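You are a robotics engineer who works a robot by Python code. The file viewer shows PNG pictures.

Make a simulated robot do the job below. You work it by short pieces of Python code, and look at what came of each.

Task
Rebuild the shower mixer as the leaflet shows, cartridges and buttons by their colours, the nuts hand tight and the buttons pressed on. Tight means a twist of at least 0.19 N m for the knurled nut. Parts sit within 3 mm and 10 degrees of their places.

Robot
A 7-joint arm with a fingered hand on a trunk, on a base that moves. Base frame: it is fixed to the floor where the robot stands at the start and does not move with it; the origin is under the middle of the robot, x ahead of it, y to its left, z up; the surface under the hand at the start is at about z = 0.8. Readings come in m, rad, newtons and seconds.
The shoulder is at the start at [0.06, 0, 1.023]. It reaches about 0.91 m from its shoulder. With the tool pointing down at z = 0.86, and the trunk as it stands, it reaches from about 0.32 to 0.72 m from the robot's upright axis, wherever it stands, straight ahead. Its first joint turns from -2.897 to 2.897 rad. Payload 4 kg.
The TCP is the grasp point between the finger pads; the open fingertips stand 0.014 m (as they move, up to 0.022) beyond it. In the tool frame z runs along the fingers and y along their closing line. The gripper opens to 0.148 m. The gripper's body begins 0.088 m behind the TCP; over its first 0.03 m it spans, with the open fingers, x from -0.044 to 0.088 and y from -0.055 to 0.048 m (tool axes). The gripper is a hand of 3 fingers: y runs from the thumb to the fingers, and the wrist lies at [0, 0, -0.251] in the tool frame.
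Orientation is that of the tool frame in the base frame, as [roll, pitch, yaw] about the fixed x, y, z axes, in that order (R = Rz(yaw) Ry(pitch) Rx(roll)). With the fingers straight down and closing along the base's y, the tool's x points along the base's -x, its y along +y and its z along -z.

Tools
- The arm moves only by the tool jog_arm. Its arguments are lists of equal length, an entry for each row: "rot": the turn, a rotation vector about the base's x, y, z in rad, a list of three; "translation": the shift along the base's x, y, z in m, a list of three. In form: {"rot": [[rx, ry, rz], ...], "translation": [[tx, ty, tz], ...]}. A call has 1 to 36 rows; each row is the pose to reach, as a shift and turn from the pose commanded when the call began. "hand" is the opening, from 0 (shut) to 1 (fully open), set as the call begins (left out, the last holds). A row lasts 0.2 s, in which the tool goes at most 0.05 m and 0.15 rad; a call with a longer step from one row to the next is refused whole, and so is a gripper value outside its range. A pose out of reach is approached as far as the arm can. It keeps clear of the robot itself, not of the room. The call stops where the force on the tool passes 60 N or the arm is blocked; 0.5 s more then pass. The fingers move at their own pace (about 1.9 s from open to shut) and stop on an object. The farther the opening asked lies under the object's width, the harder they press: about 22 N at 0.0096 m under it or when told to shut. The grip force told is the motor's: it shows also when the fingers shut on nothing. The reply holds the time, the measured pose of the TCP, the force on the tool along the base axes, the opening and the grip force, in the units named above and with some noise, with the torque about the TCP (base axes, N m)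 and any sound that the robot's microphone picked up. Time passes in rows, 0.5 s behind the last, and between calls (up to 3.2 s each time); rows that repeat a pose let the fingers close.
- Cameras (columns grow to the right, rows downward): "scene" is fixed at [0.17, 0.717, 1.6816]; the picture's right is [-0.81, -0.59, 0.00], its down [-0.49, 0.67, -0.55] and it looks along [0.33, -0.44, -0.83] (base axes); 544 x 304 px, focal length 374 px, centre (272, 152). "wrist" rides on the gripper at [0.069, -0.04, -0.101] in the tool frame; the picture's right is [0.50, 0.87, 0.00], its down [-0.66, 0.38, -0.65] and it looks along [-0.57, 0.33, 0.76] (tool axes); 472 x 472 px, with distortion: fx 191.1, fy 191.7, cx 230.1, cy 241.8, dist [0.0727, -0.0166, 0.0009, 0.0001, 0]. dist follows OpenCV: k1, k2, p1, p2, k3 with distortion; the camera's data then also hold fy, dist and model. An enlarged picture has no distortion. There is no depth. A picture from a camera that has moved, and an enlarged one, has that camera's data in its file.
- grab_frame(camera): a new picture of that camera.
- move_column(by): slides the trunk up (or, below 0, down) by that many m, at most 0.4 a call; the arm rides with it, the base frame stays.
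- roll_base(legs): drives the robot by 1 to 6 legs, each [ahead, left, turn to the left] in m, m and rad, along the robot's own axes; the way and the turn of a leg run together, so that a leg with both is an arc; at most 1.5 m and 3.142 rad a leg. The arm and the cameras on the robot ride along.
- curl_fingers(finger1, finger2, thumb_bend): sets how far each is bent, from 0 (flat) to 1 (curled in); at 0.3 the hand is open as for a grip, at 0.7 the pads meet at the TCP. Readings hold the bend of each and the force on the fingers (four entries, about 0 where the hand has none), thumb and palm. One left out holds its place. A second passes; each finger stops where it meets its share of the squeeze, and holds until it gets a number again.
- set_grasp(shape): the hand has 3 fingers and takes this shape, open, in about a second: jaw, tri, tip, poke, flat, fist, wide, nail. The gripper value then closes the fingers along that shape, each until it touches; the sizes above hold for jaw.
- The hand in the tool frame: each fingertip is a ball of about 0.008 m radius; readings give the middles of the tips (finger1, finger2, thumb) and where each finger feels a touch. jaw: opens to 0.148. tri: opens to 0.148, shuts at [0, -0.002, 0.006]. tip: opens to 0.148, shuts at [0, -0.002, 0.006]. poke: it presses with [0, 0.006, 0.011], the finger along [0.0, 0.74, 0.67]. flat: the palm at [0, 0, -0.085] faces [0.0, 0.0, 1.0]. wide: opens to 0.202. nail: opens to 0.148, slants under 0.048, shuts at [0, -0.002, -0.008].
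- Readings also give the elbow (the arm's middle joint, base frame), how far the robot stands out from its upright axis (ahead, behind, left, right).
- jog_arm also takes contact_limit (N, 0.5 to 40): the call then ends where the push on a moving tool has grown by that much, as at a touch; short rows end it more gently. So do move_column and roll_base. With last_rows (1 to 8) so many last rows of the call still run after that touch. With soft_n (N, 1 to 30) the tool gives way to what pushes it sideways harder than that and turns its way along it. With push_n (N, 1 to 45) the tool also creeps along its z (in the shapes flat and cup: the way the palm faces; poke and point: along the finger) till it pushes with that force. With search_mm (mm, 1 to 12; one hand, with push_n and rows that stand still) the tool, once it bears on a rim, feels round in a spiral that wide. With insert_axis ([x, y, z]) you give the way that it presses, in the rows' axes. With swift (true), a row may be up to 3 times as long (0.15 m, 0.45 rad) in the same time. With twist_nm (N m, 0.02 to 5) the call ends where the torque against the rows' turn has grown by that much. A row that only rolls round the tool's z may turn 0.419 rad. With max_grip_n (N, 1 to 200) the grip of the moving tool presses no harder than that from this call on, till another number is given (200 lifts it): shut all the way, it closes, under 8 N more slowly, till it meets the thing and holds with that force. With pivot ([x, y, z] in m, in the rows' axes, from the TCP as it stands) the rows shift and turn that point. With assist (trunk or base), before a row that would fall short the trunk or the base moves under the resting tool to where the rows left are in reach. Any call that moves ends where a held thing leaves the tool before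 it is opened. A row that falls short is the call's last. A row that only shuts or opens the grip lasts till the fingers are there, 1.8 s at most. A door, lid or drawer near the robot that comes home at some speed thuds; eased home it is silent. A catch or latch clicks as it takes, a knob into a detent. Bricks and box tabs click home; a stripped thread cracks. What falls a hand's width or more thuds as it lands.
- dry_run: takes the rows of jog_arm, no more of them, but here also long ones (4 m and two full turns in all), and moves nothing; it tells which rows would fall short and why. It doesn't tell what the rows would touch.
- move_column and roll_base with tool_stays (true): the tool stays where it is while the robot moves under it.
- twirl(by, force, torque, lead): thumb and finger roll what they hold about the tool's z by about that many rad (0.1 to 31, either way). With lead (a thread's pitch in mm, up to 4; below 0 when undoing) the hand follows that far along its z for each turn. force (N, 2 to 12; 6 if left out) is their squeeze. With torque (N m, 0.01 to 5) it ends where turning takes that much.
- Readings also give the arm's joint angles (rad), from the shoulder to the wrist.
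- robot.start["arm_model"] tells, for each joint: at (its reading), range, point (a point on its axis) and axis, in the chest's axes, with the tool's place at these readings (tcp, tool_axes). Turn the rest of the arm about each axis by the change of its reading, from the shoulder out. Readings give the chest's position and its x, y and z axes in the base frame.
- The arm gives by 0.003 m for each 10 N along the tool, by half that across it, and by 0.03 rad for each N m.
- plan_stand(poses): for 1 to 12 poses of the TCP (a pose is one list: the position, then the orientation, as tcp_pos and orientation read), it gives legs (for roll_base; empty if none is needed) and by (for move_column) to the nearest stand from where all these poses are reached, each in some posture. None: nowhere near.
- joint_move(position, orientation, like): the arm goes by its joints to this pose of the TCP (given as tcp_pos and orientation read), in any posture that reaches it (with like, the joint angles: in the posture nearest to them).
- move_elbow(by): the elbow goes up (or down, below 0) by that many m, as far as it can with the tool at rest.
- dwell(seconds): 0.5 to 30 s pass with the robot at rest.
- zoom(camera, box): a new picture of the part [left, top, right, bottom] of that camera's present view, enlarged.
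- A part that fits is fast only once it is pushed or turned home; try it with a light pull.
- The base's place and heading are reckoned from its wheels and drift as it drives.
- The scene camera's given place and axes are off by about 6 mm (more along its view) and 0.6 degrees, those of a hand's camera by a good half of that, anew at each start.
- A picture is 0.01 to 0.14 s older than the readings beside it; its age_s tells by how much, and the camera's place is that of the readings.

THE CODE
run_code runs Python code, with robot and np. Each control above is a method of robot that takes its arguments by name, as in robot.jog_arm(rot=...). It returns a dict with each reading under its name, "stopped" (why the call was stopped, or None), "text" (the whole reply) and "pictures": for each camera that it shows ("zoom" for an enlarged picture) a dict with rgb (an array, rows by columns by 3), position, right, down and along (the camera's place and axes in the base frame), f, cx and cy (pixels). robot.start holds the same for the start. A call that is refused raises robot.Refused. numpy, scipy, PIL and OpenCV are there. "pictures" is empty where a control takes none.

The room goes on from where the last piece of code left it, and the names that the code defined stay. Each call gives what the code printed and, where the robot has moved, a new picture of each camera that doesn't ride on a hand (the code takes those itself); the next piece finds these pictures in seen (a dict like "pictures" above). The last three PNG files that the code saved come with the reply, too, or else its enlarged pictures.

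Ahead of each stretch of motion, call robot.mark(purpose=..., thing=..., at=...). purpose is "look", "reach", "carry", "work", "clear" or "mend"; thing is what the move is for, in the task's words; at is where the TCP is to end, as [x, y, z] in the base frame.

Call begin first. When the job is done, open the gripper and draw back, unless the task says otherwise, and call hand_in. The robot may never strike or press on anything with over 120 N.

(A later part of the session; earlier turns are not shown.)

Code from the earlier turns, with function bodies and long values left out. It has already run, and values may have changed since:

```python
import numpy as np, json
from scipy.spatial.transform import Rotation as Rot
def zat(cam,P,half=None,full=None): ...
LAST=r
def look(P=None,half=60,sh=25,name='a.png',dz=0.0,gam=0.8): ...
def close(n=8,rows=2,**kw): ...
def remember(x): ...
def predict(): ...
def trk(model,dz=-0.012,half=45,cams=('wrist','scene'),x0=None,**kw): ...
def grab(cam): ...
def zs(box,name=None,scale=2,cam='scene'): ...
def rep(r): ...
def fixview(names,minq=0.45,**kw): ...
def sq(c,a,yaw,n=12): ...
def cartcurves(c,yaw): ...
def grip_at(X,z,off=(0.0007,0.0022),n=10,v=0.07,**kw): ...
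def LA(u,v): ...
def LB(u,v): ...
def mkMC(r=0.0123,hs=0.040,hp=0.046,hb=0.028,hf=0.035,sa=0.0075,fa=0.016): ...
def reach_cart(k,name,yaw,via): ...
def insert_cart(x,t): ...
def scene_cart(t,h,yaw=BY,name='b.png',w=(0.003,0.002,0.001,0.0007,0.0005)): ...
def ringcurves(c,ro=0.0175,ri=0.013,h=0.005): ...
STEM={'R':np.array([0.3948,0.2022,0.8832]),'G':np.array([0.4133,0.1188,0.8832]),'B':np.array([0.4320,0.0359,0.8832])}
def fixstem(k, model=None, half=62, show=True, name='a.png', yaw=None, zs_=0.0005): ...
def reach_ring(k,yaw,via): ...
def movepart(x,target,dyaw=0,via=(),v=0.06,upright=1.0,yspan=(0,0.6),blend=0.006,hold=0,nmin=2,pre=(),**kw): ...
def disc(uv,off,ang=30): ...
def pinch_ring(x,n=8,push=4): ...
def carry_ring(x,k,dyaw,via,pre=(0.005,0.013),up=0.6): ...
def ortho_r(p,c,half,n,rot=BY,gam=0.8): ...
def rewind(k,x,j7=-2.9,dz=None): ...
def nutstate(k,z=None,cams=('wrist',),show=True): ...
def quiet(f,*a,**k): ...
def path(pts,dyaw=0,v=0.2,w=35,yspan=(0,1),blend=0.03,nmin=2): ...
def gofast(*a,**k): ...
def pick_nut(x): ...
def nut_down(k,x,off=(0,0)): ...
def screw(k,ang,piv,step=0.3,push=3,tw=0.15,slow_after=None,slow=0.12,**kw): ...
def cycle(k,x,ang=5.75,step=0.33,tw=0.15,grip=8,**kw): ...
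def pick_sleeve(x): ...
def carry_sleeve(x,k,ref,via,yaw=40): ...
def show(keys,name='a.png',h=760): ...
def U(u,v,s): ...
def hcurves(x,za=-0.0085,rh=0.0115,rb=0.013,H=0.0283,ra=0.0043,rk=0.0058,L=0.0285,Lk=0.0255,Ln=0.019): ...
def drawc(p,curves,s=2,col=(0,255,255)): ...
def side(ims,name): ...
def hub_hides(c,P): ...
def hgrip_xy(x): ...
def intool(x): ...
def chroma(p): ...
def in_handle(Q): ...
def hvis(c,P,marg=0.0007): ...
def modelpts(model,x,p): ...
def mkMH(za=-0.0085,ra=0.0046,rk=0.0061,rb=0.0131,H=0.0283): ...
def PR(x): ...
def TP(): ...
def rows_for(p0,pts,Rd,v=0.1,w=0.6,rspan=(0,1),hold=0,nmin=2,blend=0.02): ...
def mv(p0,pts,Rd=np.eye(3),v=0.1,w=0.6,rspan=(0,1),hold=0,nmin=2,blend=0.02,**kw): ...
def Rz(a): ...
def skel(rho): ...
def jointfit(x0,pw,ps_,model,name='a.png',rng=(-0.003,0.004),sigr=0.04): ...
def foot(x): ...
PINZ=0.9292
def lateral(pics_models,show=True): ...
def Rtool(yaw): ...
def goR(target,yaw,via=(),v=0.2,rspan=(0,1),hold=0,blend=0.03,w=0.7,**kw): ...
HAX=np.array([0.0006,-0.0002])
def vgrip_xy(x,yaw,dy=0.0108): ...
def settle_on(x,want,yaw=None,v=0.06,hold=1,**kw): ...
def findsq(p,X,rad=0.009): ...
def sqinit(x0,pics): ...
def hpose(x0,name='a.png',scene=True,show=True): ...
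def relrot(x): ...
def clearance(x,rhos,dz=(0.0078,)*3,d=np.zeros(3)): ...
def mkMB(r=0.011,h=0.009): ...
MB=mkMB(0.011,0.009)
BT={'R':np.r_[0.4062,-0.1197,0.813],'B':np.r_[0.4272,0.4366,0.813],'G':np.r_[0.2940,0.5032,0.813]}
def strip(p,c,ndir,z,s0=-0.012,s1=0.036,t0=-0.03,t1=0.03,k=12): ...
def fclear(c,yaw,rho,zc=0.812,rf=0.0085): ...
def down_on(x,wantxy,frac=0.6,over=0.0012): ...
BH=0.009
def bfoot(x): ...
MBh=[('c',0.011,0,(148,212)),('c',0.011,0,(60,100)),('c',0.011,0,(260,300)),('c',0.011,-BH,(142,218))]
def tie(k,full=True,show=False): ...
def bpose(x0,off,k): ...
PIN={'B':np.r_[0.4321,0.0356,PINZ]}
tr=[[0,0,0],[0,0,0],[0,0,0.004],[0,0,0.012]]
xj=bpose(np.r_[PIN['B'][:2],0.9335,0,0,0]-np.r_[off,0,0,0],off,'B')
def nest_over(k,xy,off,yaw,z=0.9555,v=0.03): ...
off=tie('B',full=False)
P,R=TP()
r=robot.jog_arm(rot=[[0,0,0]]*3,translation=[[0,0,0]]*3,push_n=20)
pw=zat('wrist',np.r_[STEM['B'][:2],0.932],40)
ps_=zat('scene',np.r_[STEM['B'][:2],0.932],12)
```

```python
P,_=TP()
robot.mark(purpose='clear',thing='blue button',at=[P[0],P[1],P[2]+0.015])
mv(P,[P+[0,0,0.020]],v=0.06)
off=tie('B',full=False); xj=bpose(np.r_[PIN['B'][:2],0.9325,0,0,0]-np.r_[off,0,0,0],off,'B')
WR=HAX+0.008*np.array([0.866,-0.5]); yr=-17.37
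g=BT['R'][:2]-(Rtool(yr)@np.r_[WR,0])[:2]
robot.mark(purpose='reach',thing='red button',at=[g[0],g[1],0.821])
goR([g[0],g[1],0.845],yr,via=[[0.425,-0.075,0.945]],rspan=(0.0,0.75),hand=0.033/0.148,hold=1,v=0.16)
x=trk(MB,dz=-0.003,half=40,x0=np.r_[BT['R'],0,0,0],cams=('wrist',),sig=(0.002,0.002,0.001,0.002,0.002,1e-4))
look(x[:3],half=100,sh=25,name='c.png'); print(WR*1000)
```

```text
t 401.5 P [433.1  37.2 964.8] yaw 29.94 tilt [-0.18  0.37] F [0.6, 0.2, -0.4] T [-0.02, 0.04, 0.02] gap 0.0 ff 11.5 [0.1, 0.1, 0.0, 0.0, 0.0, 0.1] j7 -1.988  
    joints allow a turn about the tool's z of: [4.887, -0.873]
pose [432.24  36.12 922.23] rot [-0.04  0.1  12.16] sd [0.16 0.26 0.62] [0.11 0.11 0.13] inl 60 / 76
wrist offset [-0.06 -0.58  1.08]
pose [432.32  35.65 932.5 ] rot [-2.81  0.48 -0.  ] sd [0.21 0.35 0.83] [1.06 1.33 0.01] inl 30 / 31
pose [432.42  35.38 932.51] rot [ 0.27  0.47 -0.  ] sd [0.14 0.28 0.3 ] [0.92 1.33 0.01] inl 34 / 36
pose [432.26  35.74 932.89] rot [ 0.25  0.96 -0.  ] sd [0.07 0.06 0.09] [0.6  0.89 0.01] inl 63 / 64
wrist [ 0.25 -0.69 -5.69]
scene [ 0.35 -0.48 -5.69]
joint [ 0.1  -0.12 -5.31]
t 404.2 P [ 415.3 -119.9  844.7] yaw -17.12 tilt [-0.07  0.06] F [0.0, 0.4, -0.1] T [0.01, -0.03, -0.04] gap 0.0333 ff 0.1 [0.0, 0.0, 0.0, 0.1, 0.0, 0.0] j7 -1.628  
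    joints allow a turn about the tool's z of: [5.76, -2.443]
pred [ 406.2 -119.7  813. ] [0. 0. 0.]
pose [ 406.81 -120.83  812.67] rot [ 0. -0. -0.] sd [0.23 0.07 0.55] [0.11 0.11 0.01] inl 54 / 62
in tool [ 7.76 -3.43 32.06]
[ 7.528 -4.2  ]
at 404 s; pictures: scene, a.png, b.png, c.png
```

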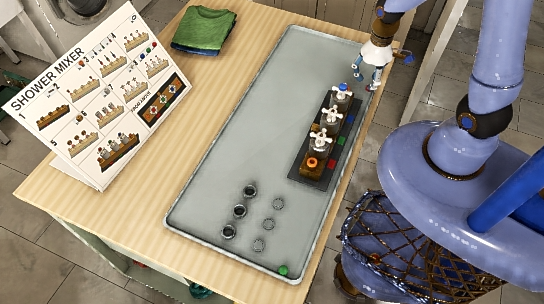

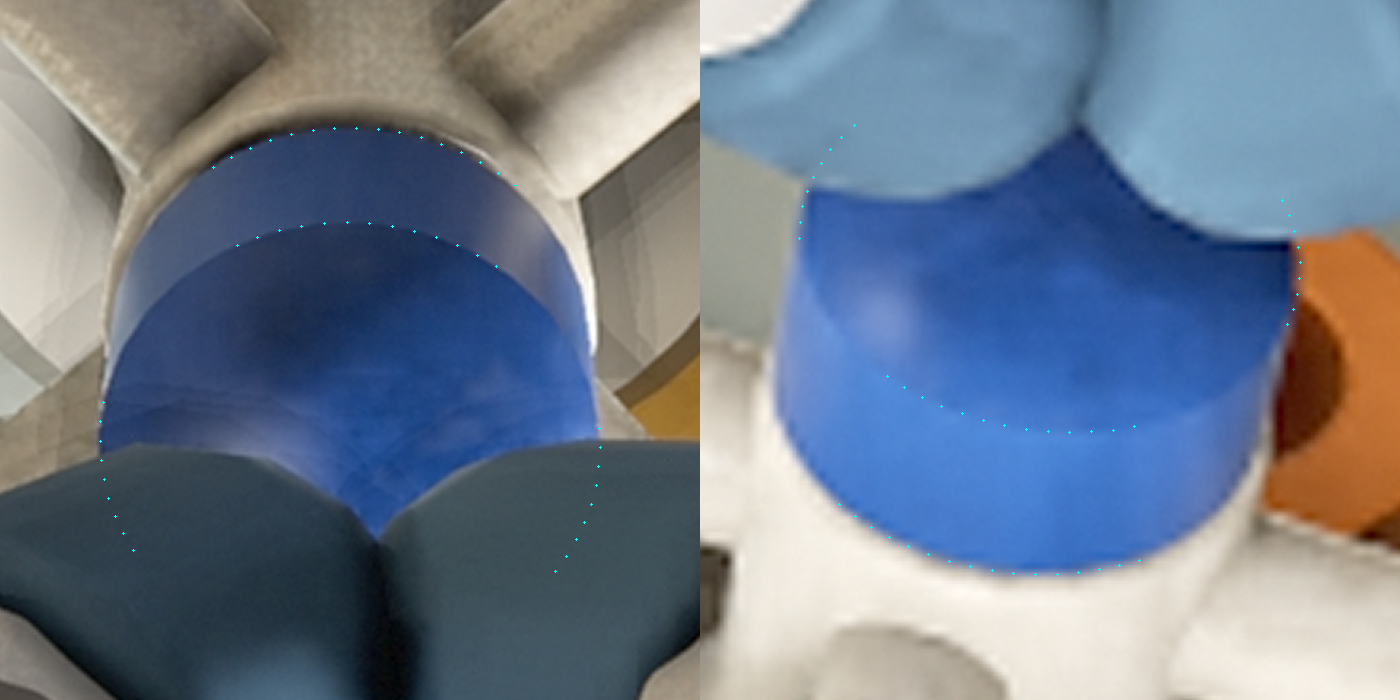

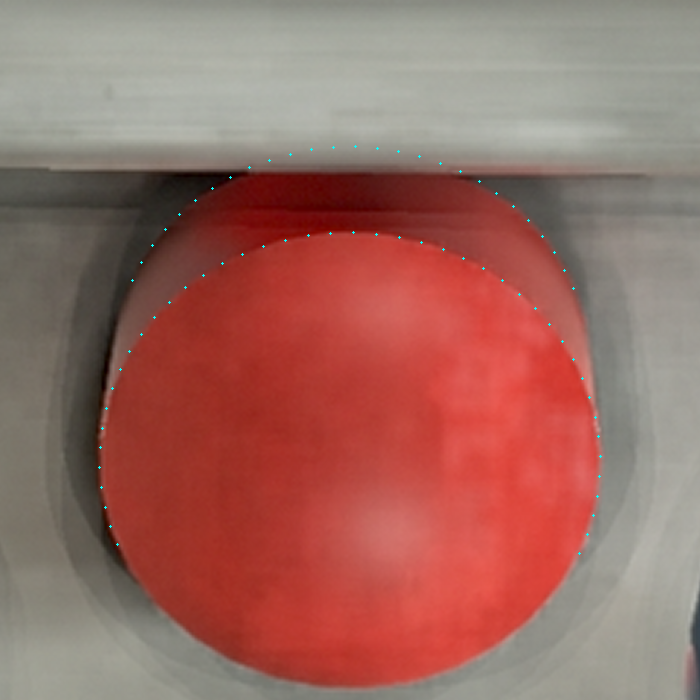

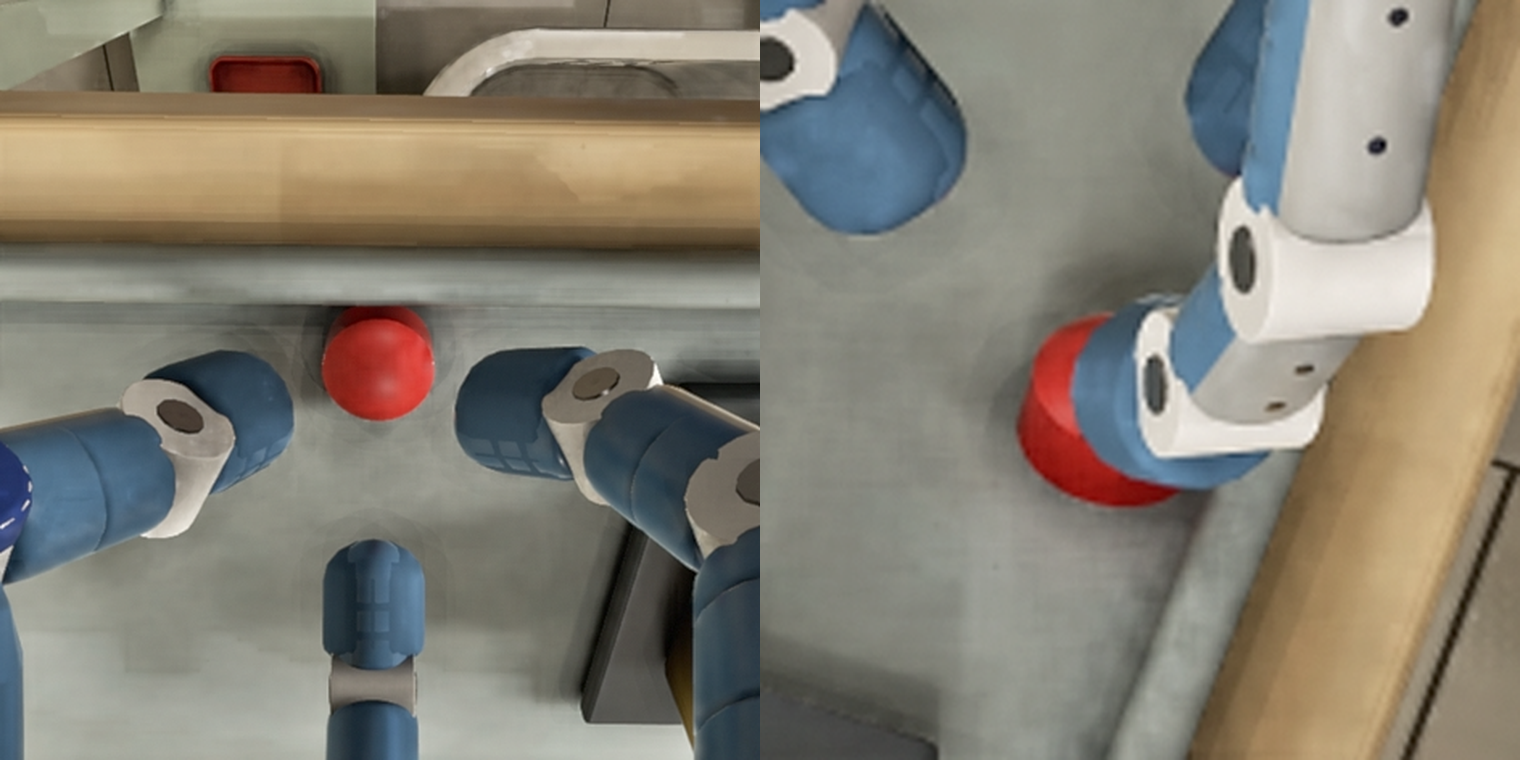

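```python
r=down_on(x,WR,frac=0.5,over=0.0014)
x=trk([('c',0.011,0,(70,290))],dz=-0.003,half=45,x0=x,cams=('wrist',),sig=(0.002,0.002,0.002,0.002,0.002,1e-4))
look(x[:3],half=90,sh=26)
```

```text
t 406.2 P [ 415.  -116.9  820.6] yaw -17.11 tilt [-0.06  0.06] F [0.1, 0.4, 1.6] T [-0.01, -0.04, 0.0] gap 0.0337 ff 0.1 [0.1, 1.0, 0.0, 0.1, 0.0, 0.0] j7 -1.62 STOP: stopped in row 6: the force on the tool changed by as much as was asked; the commanded pose now lies on the row's line, as far along as the tool got
    touch: [-, [-0.0198, 0.0124, 0.0154], -]
    joints allow a turn about the tool's z of: [5.76, -2.443]
    stopped in row 6: the force on the tool changed by as much as was asked; the commanded pose now lies on the row's line, as far along as the tool got
pred [ 406.81 -120.83  812.67] [ 0. -0. -0.]
pose [ 407.02 -119.67  812.53] rot [-0. -0. -0.] sd [0.28 0.08 0.54] [0.11 0.11 0.01] inl 43 / 44
in tool [ 6.78 -5.04  8.11]
at 406 s; pictures: scene, b.png, a.png
```

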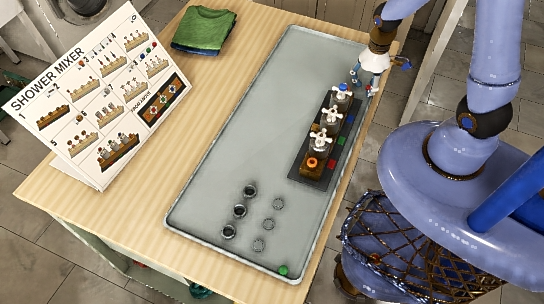

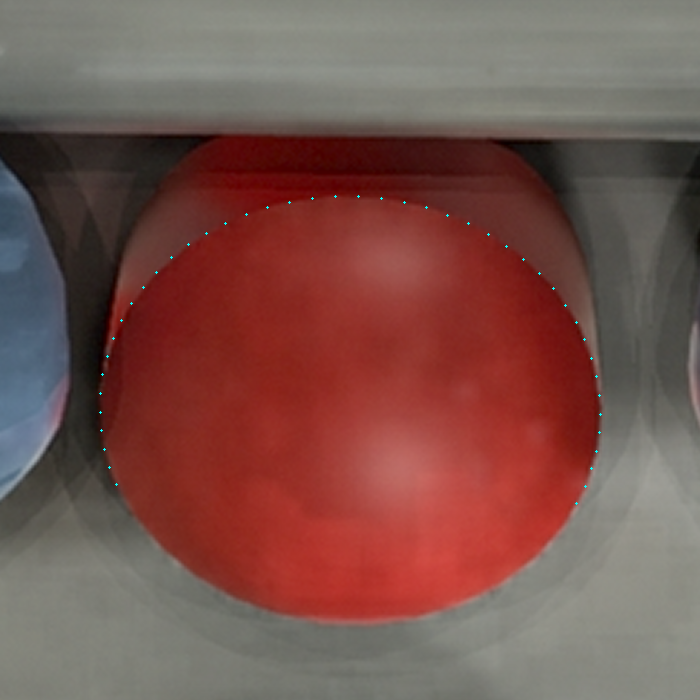

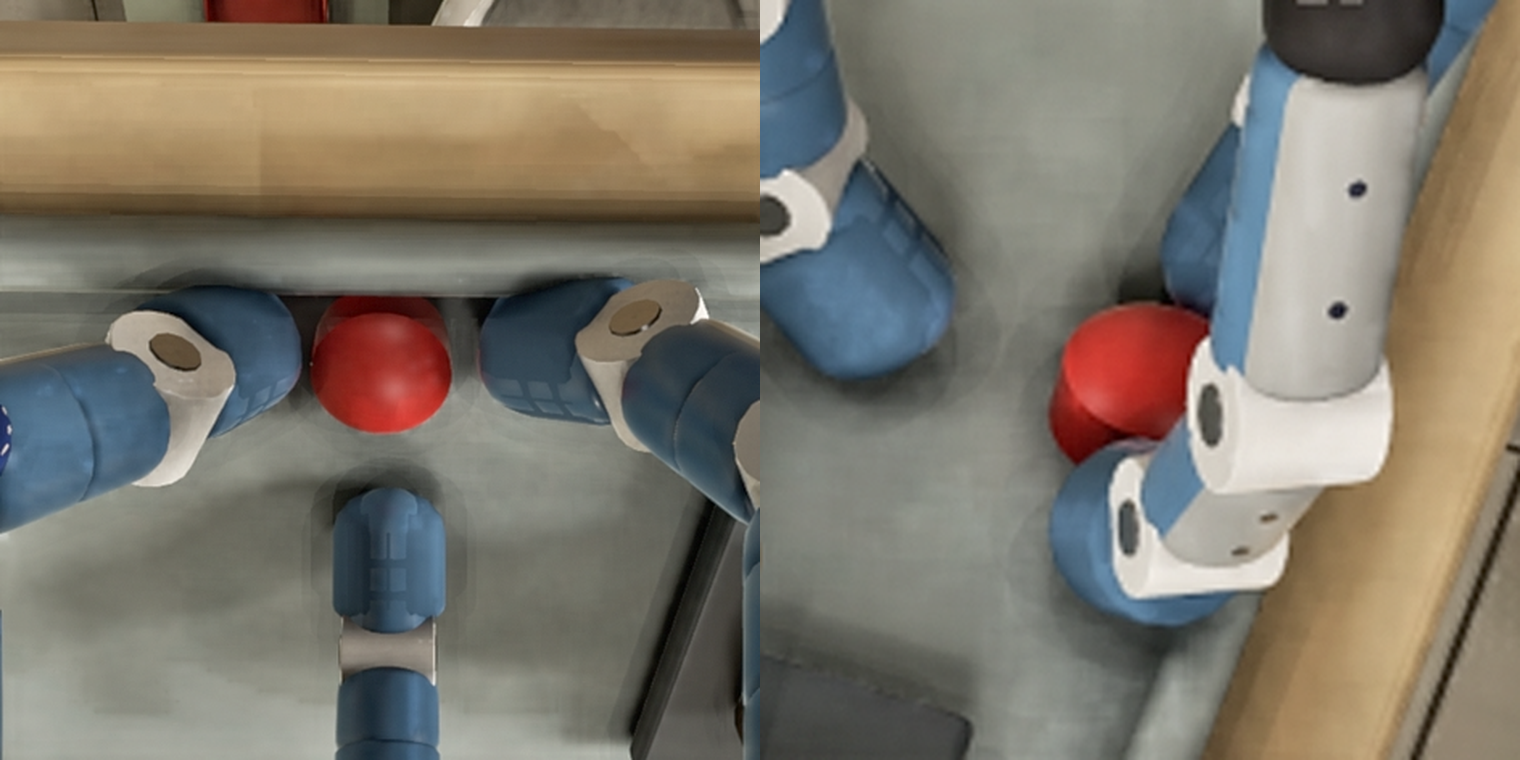

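```python
close(3.5,2); print(LAST['fingertips'],LAST['bend'])
x=trk(MBh,dz=-0.003,half=45,x0=x,cams=('wrist',),sig=(0.003,0.003,0.001,0.05,0.05,1e-4),widths=(0.003,0.002,0.0012,0.0007,0.0005))
look(x[:3],half=70,sh=22)
```

```text
t 407.5 P [ 415.2 -116.9  820.8] yaw -17.1 tilt [-0.08  0.06] F [0.5, 0.2, 1.6] T [0.02, 0.0, 0.04] gap 0.0204 ff 0.5 [0.4, 2.5, 0.0, 0.0, 0.3, 0.0] j7 -1.62  
    mean force: [-0.07, -0.06, 1.28]
    touch: [[0.0134, 0.0041, 0.0056], [-0.007, 0.0035, 0.013], [0.0015, -0.0153, 0.0057]]
    joints allow a turn about the tool's z of: [5.76, -2.443]
[[0.0175, 0.0096, 0.006], [-0.0088, 0.0048, 0.0067], [-0.0003, -0.022, 0.0066]] [0.63, 0.69, 0.62]
pred [ 407.02 -119.67  812.53] [-0. -0. -0.]
pose [ 407.75 -118.85  812.42] rot [-0.33  0.   -0.  ] sd [0.27 0.1  0.49] [1.26 0.74 0.01] inl 34 / 40
in tool [ 6.51 -4.    8.4 ]
at 408 s; pictures: scene, b.png, a.png
```

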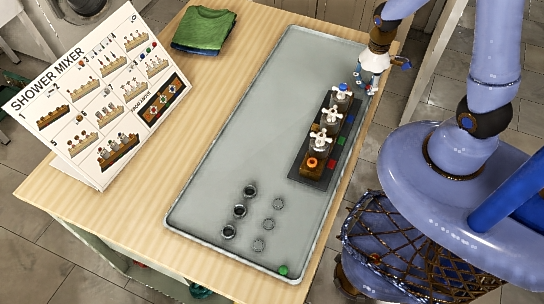

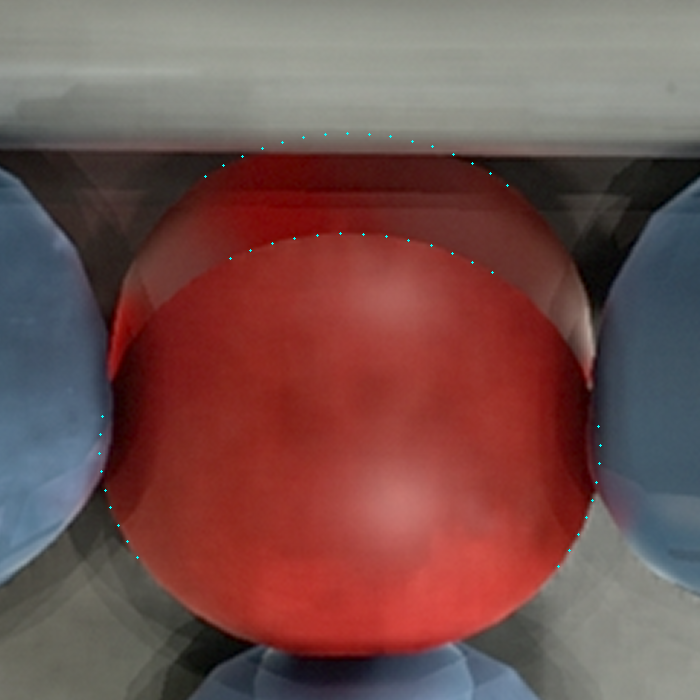

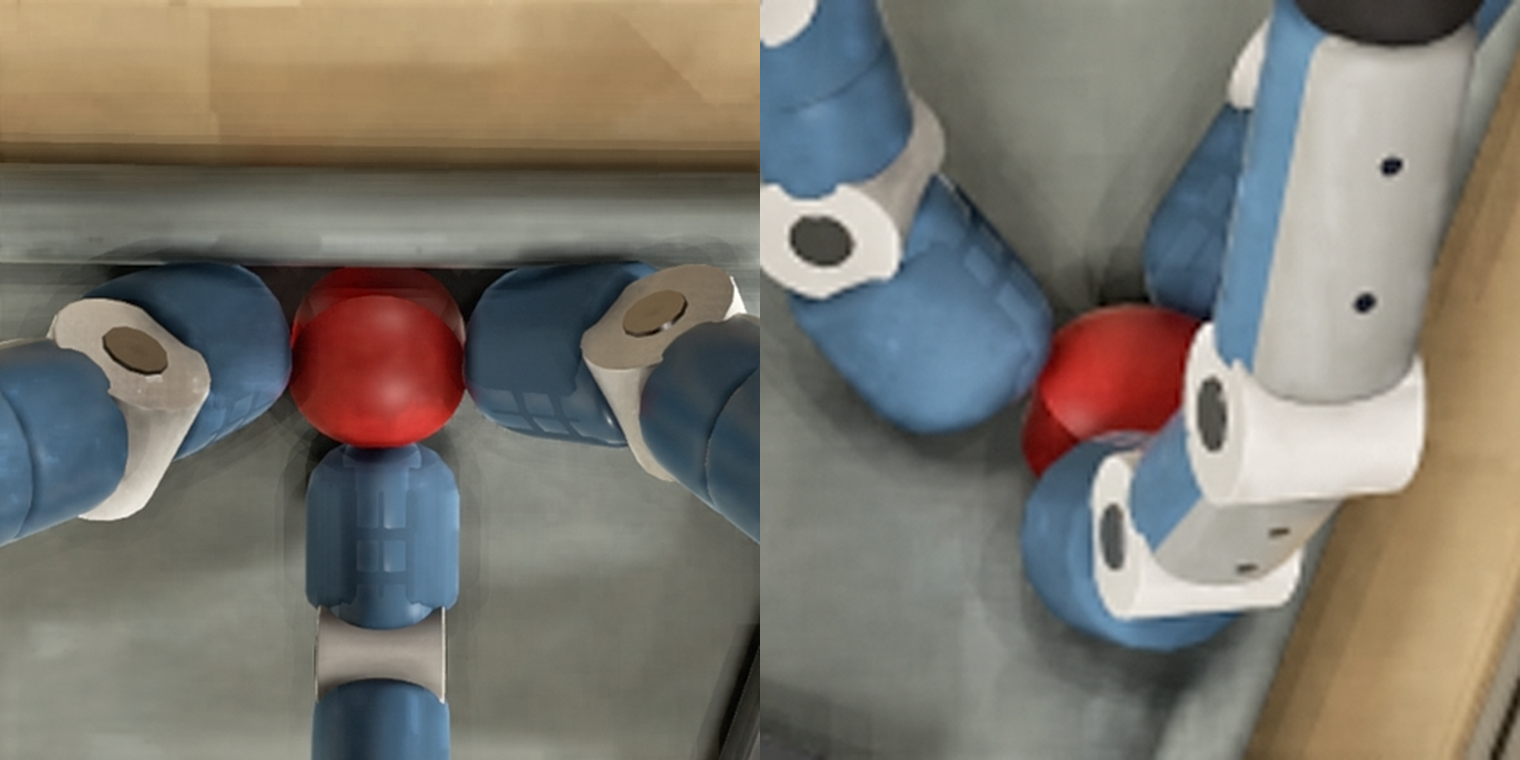

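```python
r=robot.dwell(seconds=0.8); rep(r); print(r['fingertips'],r['bend'])
x=trk(MBh,dz=-0.003,half=45,x0=x,cams=('wrist',),sig=(0.003,0.003,0.001,0.05,0.05,1e-4),widths=(0.002,0.0012,0.0007,0.0005))
```

```text
t 408.3 P [ 414.9 -116.8  820.6] yaw -17.1 tilt [-0.13  0.06] F [-0.2, 0.4, 1.7] T [0.03, 0.0, 0.0] gap 0.0182 ff 2.7 [3.4, 1.6, 0.1, 0.0, 2.2, 0.1] j7 -1.618  
    mean force: [0.2, -0.18, 0.9]
    touch: [[0.0126, 0.0053, 0.0079], [-0.001, -0.0002, 0.0064], [0.0034, -0.0152, 0.0061]]
[[0.016, 0.0108, 0.0061], [-0.0065, 0.0038, 0.0063], [-0.0002, -0.0208, 0.0062]] [0.64, 0.7, 0.63]
pred [ 407.75 -118.85  812.42] [-0.33  0.   -0.  ]
pose [ 406.03 -119.51  812.24] rot [-1.26 -3.55  0.  ] sd [0.46 0.2  0.92] [1.74 1.15 0.01] inl 19 / 24
in tool [ 7.66 -5.15  8.43]
at 408 s; pictures: scene, b.png
```

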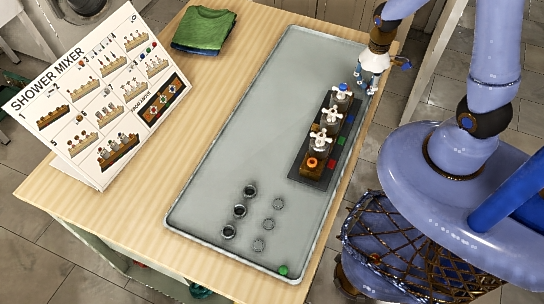

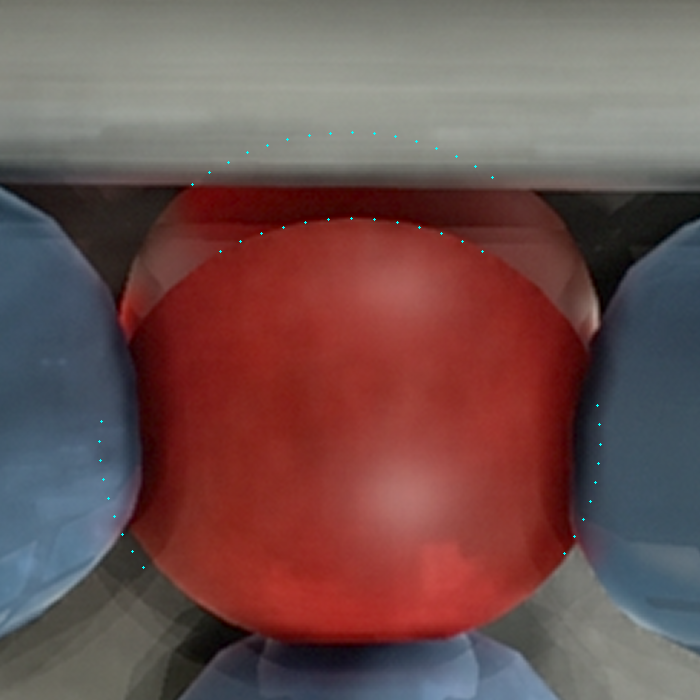

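```python
x[3:5]=0; remember(x); q0=intool(x)[0]
robot.mark(purpose='carry',thing='red button to the red handle',at=[STEM['R'][0]+0.006,STEM['R'][1]+0.006,0.941])
P,_=TP()
r=mv(P,[P+[0.001,0,0.012]],v=0.025,hold=1); print(r['fingertips'])
MBs=[('c',0.011,0,(125,235)),('c',0.011,0,(50,70)),('c',0.011,0,(290,310)),('c',0.011,-BH,(120,240))]
x=trk(MBs,dz=-0.003,half=45,cams=('wrist',),sig=(0.002,0.002,0.002,0.08,0.08,1e-4),widths=(0.002,0.0012,0.0007,0.0005))
print((intool(x)[0]-q0)*1000)
look(x[:3],half=70,sh=22)
```

```text
t 409.3 P [ 416.4 -120.2  831.9] yaw -17.19 tilt [-0.1  -0.07] F [0.0, -0.1, -0.1] T [0.0, -0.01, 0.0] gap 0.019 ff 2.5 [2.5, 1.7, 0.1, 0.0, 2.2, 0.0] j7 -1.621  
    touch: [[0.0138, 0.0034, 0.0063], [-0.001, 0.0002, 0.0047], [0.0026, -0.0151, 0.0057]]
    joints allow a turn about the tool's z of: [5.76, -2.443]
[[0.016, 0.0108, 0.0061], [-0.0058, 0.0035, 0.0051], [-0.0002, -0.0208, 0.0062]]
pred [ 407.59 -122.86  823.53] [-0.13 -0.02 -0.09]
pose [ 407.07 -122.69  823.62] rot [ 1.43 -3.75 -0.09] sd [0.26 0.08 0.52] [0.75 0.52 0.01] inl 56 / 56
in tool [ 8.2  -5.14  8.34]
[ 0.54572168  0.00358885 -0.08694188]
at 409 s; pictures: scene, b.png, a.png
```

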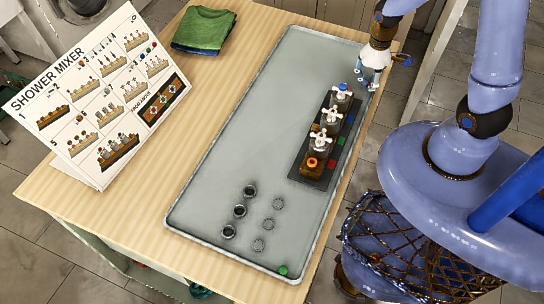

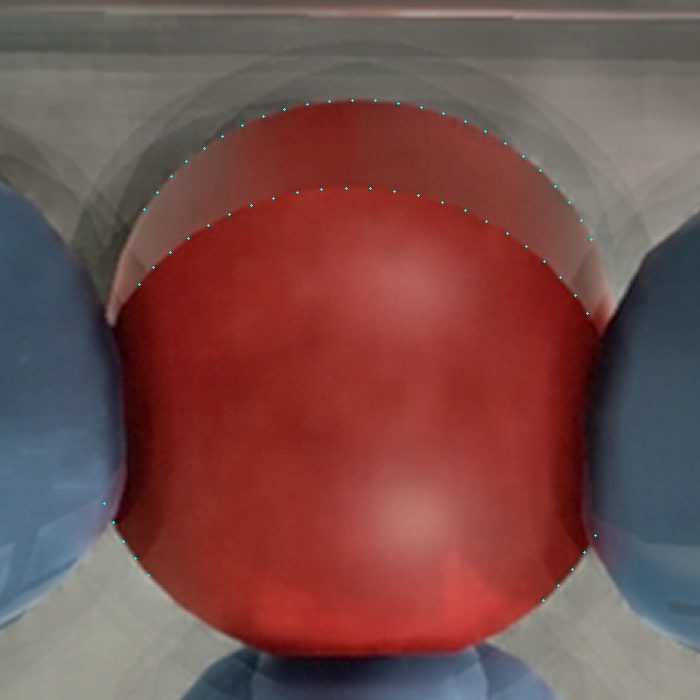

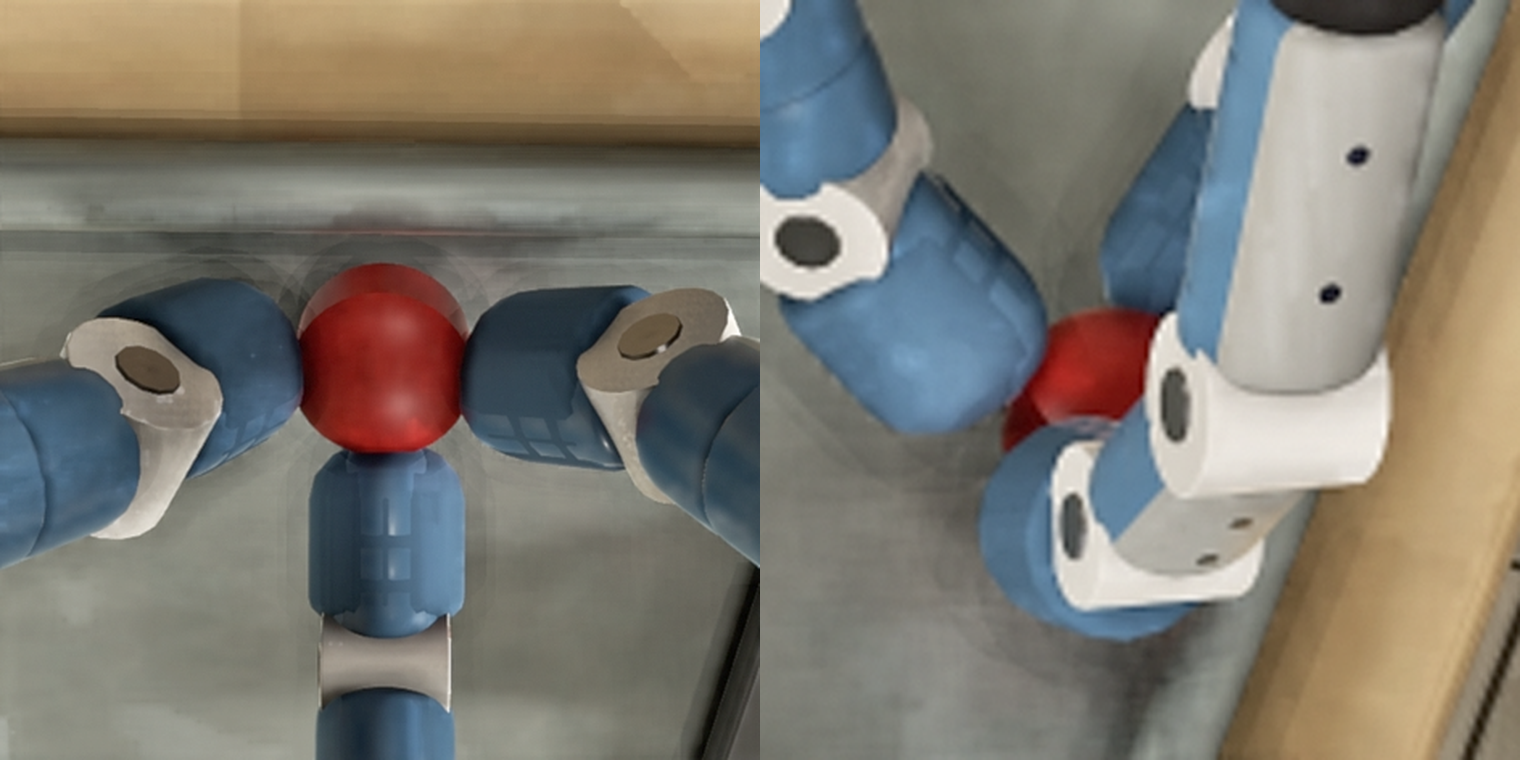

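```python
remember(x); f0=bfoot(x)
Rd=Rz(np.radians(30+17.2))@Rot.from_rotvec([-x[3],-x[4],0]).as_matrix()
r=mv(f0,[f0+[0,0.005,0.045],np.array([0.402,-0.04,0.952]),np.r_[STEM['R'][:2],0.951]],Rd,v=0.18,rspan=(0.1,0.85),blend=0.04,hold=1); print(r['fingertips'])
xp=predict(); print((bfoot(xp)-np.r_[STEM['R'][:2],PINZ])*1000)
off=tie('R',show=True); xj=bpose(xp,off,'R'); print(intool(xj-np.r_[off,0,0,0])[0]*1000)
```

```text
t 412.3 P [398.5 213.8 967.6] yaw 30.09 tilt [-1.48 -3.74] F [-0.3, 0.0, 0.9] T [-0.01, -0.02, 0.0] gap 0.0194 ff 3.2 [3.1, 1.4, 0.1, 0.0, 3.0, 0.0] j7 -1.342  
    touch: [[0.0131, 0.0052, 0.0057], [-0.0007, 0.0003, 0.0049], [0.0029, -0.0155, 0.006]]
    joints allow a turn about the tool's z of: [4.363, -1.745]
[[0.016, 0.0108, 0.0061], [-0.006, 0.0036, 0.0048], [-0.0003, -0.0201, 0.0052]]
[-0.98721464  2.51062242 21.75061867]
pose [394.77 203.26 923.27] rot [-0.1   0.07 12.7 ] sd [0.09 0.16 0.2 ] [0.32 0.2  0.21] inl 88 / 92
pose [395.5  202.88 921.63] rot [-0.05  0.05 12.47] sd [0.12 0.16 0.5 ] [0.11 0.11 0.14] inl 92 / 116
wrist offset [-0.73  0.38  1.63]
pose [393.01 205.35 961.61] rot [ 0.54  0.45 47.19] sd [0.2  0.26 0.74] [0.93 1.13 0.01] inl 31 / 35
pose [393.   205.55 961.59] rot [ 0.64  0.92 47.19] sd [0.13 0.23 0.3 ] [0.95 1.46 0.01] inl 31 / 33
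pose [393.04 205.44 961.42] rot [ 0.72  0.69 47.19] sd [0.08 0.05 0.11] [0.65 0.87 0.01] inl 59 / 62
wrist [-1.86  3.24 23.42]
scene [-1.95  3.45 23.39]
joint [-1.87  3.35 23.22]
[ 8.04946071 -4.81011855  8.47937313]
at 412 s; pictures: scene, c.png, b.png, a.png
```

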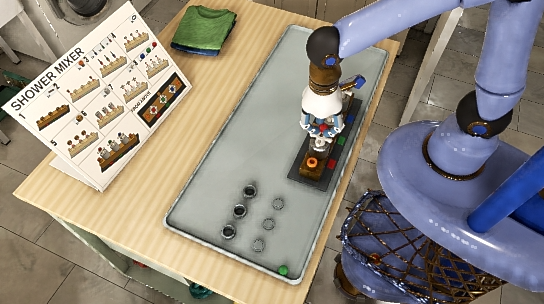

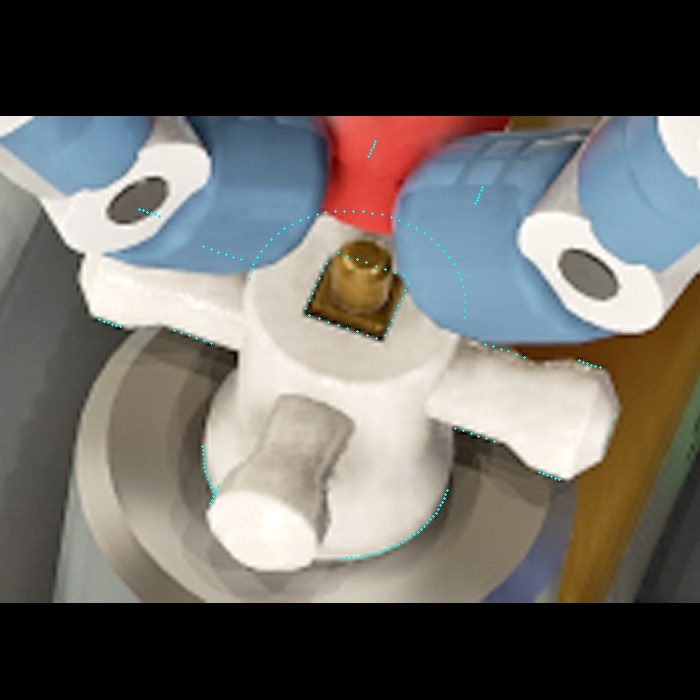

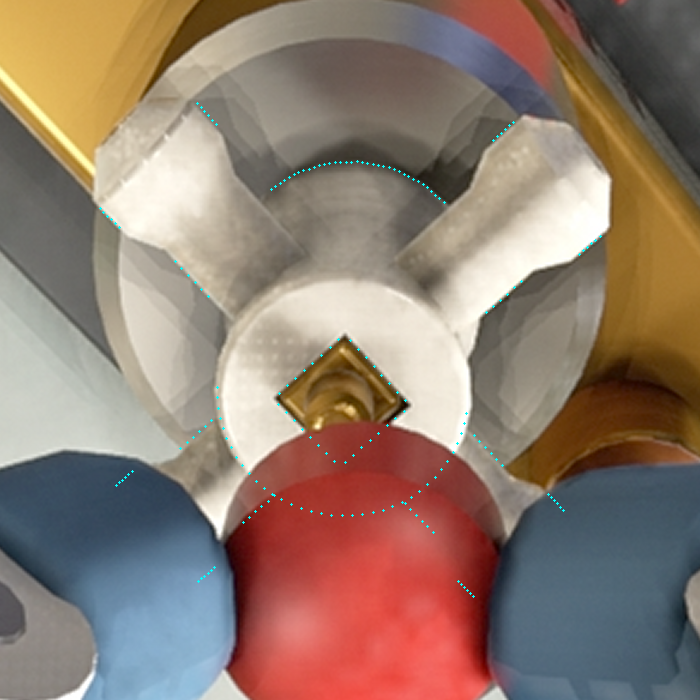

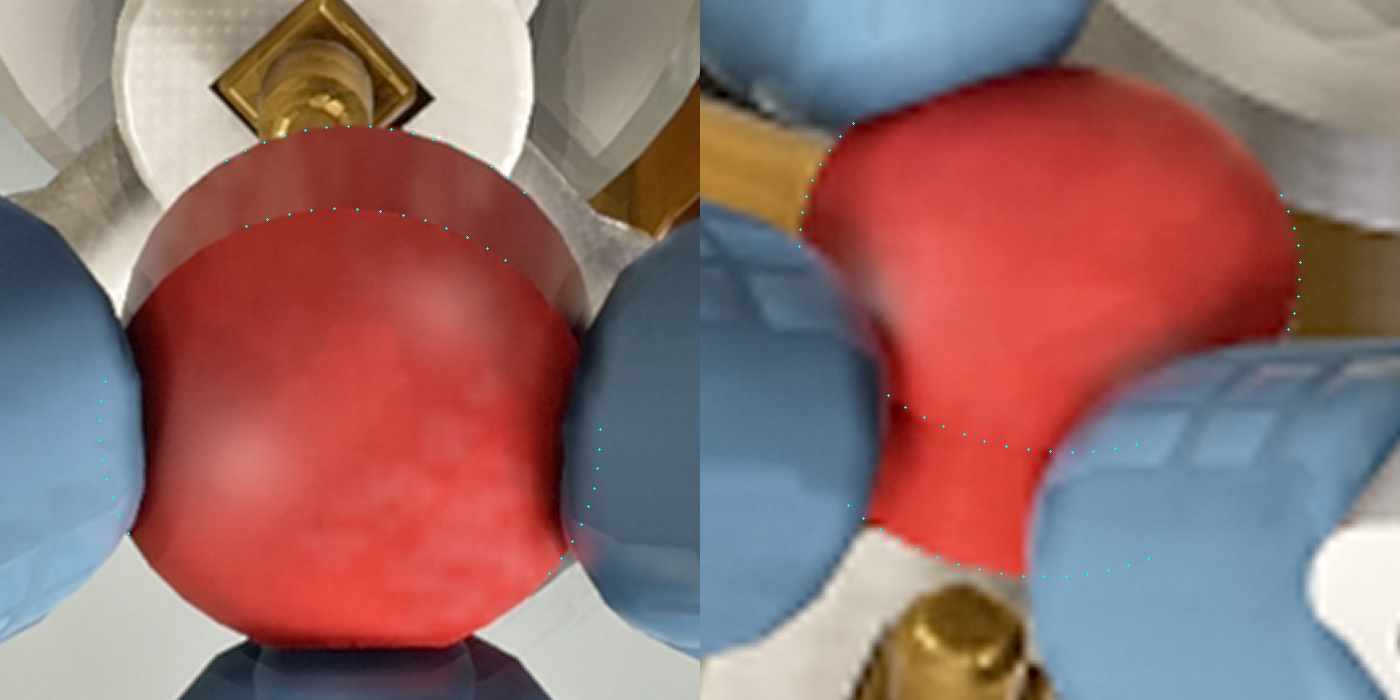

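```python
PIN['R']=np.r_[0.39493,0.20294,PINZ]
def less(d,b=0.001):
    n=np.linalg.norm(d); return d*max(0.35,(n-b)/n)
def hover_pin(xj,off,k,h=0.003):
    remember(xj-np.r_[off,0,0,0]); f0=bfoot(xj); d=less((PIN[k]-f0)[:2])
    Rd=Rot.from_rotvec([-xj[3],-xj[4],0]).as_matrix()
    mv(f0,[np.r_[f0[:2]+d,PINZ+h]],Rd,v=0.04,hold=1)
    xp=predict(); off=tie(k,full=False); xj=bpose(xp,off,k); print('to pin',(bfoot(xj)-PIN[k])*1000); return xj,off
xj,off=hover_pin(xj,off,'R')
```

```text
t 413.3 P [399.7 211.5 947. ] yaw 30.05 tilt [-1.02 -4.6 ] F [0.0, 0.1, 0.2] T [-0.04, -0.01, 0.0] gap 0.0194 ff 3.9 [3.1, 1.4, 0.1, 0.0, 3.0, 0.1] j7 -1.306  
    touch: [[0.0134, 0.0049, 0.006], [-0.0013, 0.0006, 0.0048], [0.0027, -0.0153, 0.0059]]
    joints allow a turn about the tool's z of: [4.363, -1.745]
pose [395.55 202.65 922.21] rot [-0.09  0.08 12.63] sd [0.12 0.16 0.45] [0.11 0.11 0.11] inl 77 / 85
wrist offset [-0.79  0.61  1.06]
pose [394.18 203.14 940.39] rot [-0.28  0.3  47.18] sd [0.19 0.28 0.76] [0.94 1.12 0.01] inl 32 / 34
pose [394.2  203.21 940.37] rot [-0.1   1.68 47.18] sd [0.12 0.22 0.3 ] [0.92 1.51 0.01] inl 34 / 36
pose [394.2  203.16 940.3 ] rot [ 0.06  0.81 47.18] sd [0.08 0.05 0.1 ] [0.62 0.92 0.01] inl 65 / 67
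wrist [-0.67  0.89  2.19]
scene [-0.86  0.99  2.18]
joint [-0.73  0.97  2.1 ]
to pin [-0.86186223  0.23296831  2.09605852]
at 413 s; pictures: scene, b.png, a.png
```

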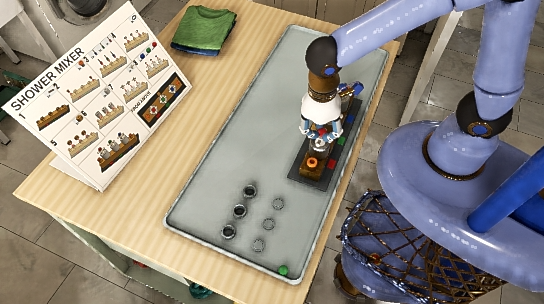

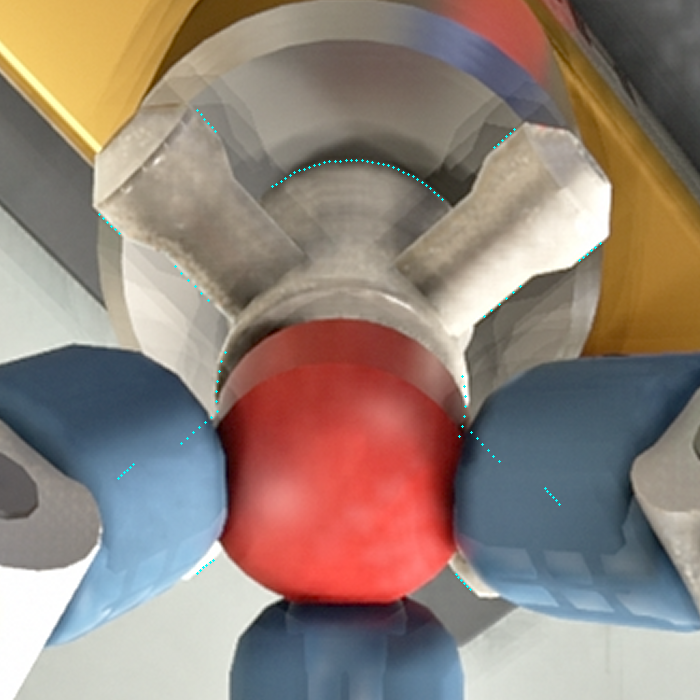

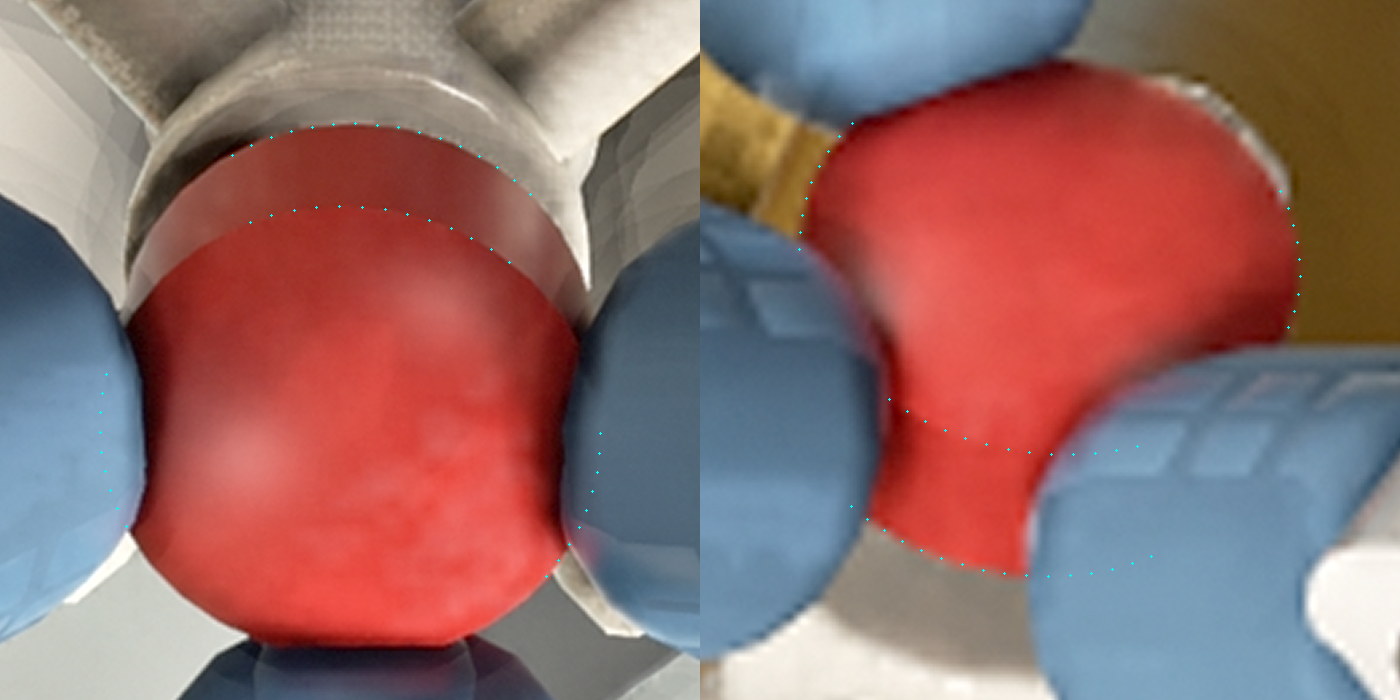

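```python
def onto_pin(xj,off,k,fr=0.6):
    remember(xj-np.r_[off,0,0,0]); f0=bfoot(xj); t=f0[:2]+fr*(PIN[k]-f0)[:2]
    r=mv(f0,[np.r_[t,PINZ+0.001],np.r_[t,PINZ-0.0062]],v=0.008,blend=0.0003,contact_limit=2.5)
    xp=predict(); off=tie(k,full=False); xj=bpose(xp,off,k); print('to pin',(bfoot(xj)-PIN[k])*1000); return xj,off
xj,off=onto_pin(xj,off,'R')
```

```text
t 414.8 P [400.5 212.4 939.5] yaw 30.16 tilt [-0.92 -4.62] F [-0.6, 0.1, -0.5] T [0.0, 0.0, 0.0] gap 0.0194 ff 3.2 [3.1, 1.3, 0.1, 0.0, 3.0, 0.0] j7 -1.299  
    touch: [[0.0129, 0.0055, 0.006], [-0.001, 0.0003, 0.0057], [0.0029, -0.0149, 0.0066]]
    joints allow a turn about the tool's z of: [4.363, -2.618]
pose [395.18 203.22 921.95] rot [-0.1   0.08 12.72] sd [0.12 0.16 0.42] [0.11 0.11 0.12] inl 67 / 79
wrist offset [-0.41  0.04  1.32]
pose [395.05 203.25 933.46] rot [-2.04  3.21 47.28] sd [0.2  0.35 0.89] [1.08 1.2  0.01] inl 25 / 28
pose [395.36 203.43 933.45] rot [-1.04  3.13 47.28] sd [0.13 0.22 0.3 ] [0.99 1.45 0.01] inl 29 / 33
pose [395.54 203.03 932.85] rot [-1.24  3.73 47.28] sd [0.1  0.08 0.14] [0.84 1.13 0.01] inl 45 / 54
wrist [-0.25  0.73 -4.72]
scene [ 0.06  1.07 -4.73]
joint [ 0.16  0.64 -5.33]
to pin [ 0.0252347  -0.1033828  -5.32971073]
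at 415 s; pictures: scene, b.png, a.png
```

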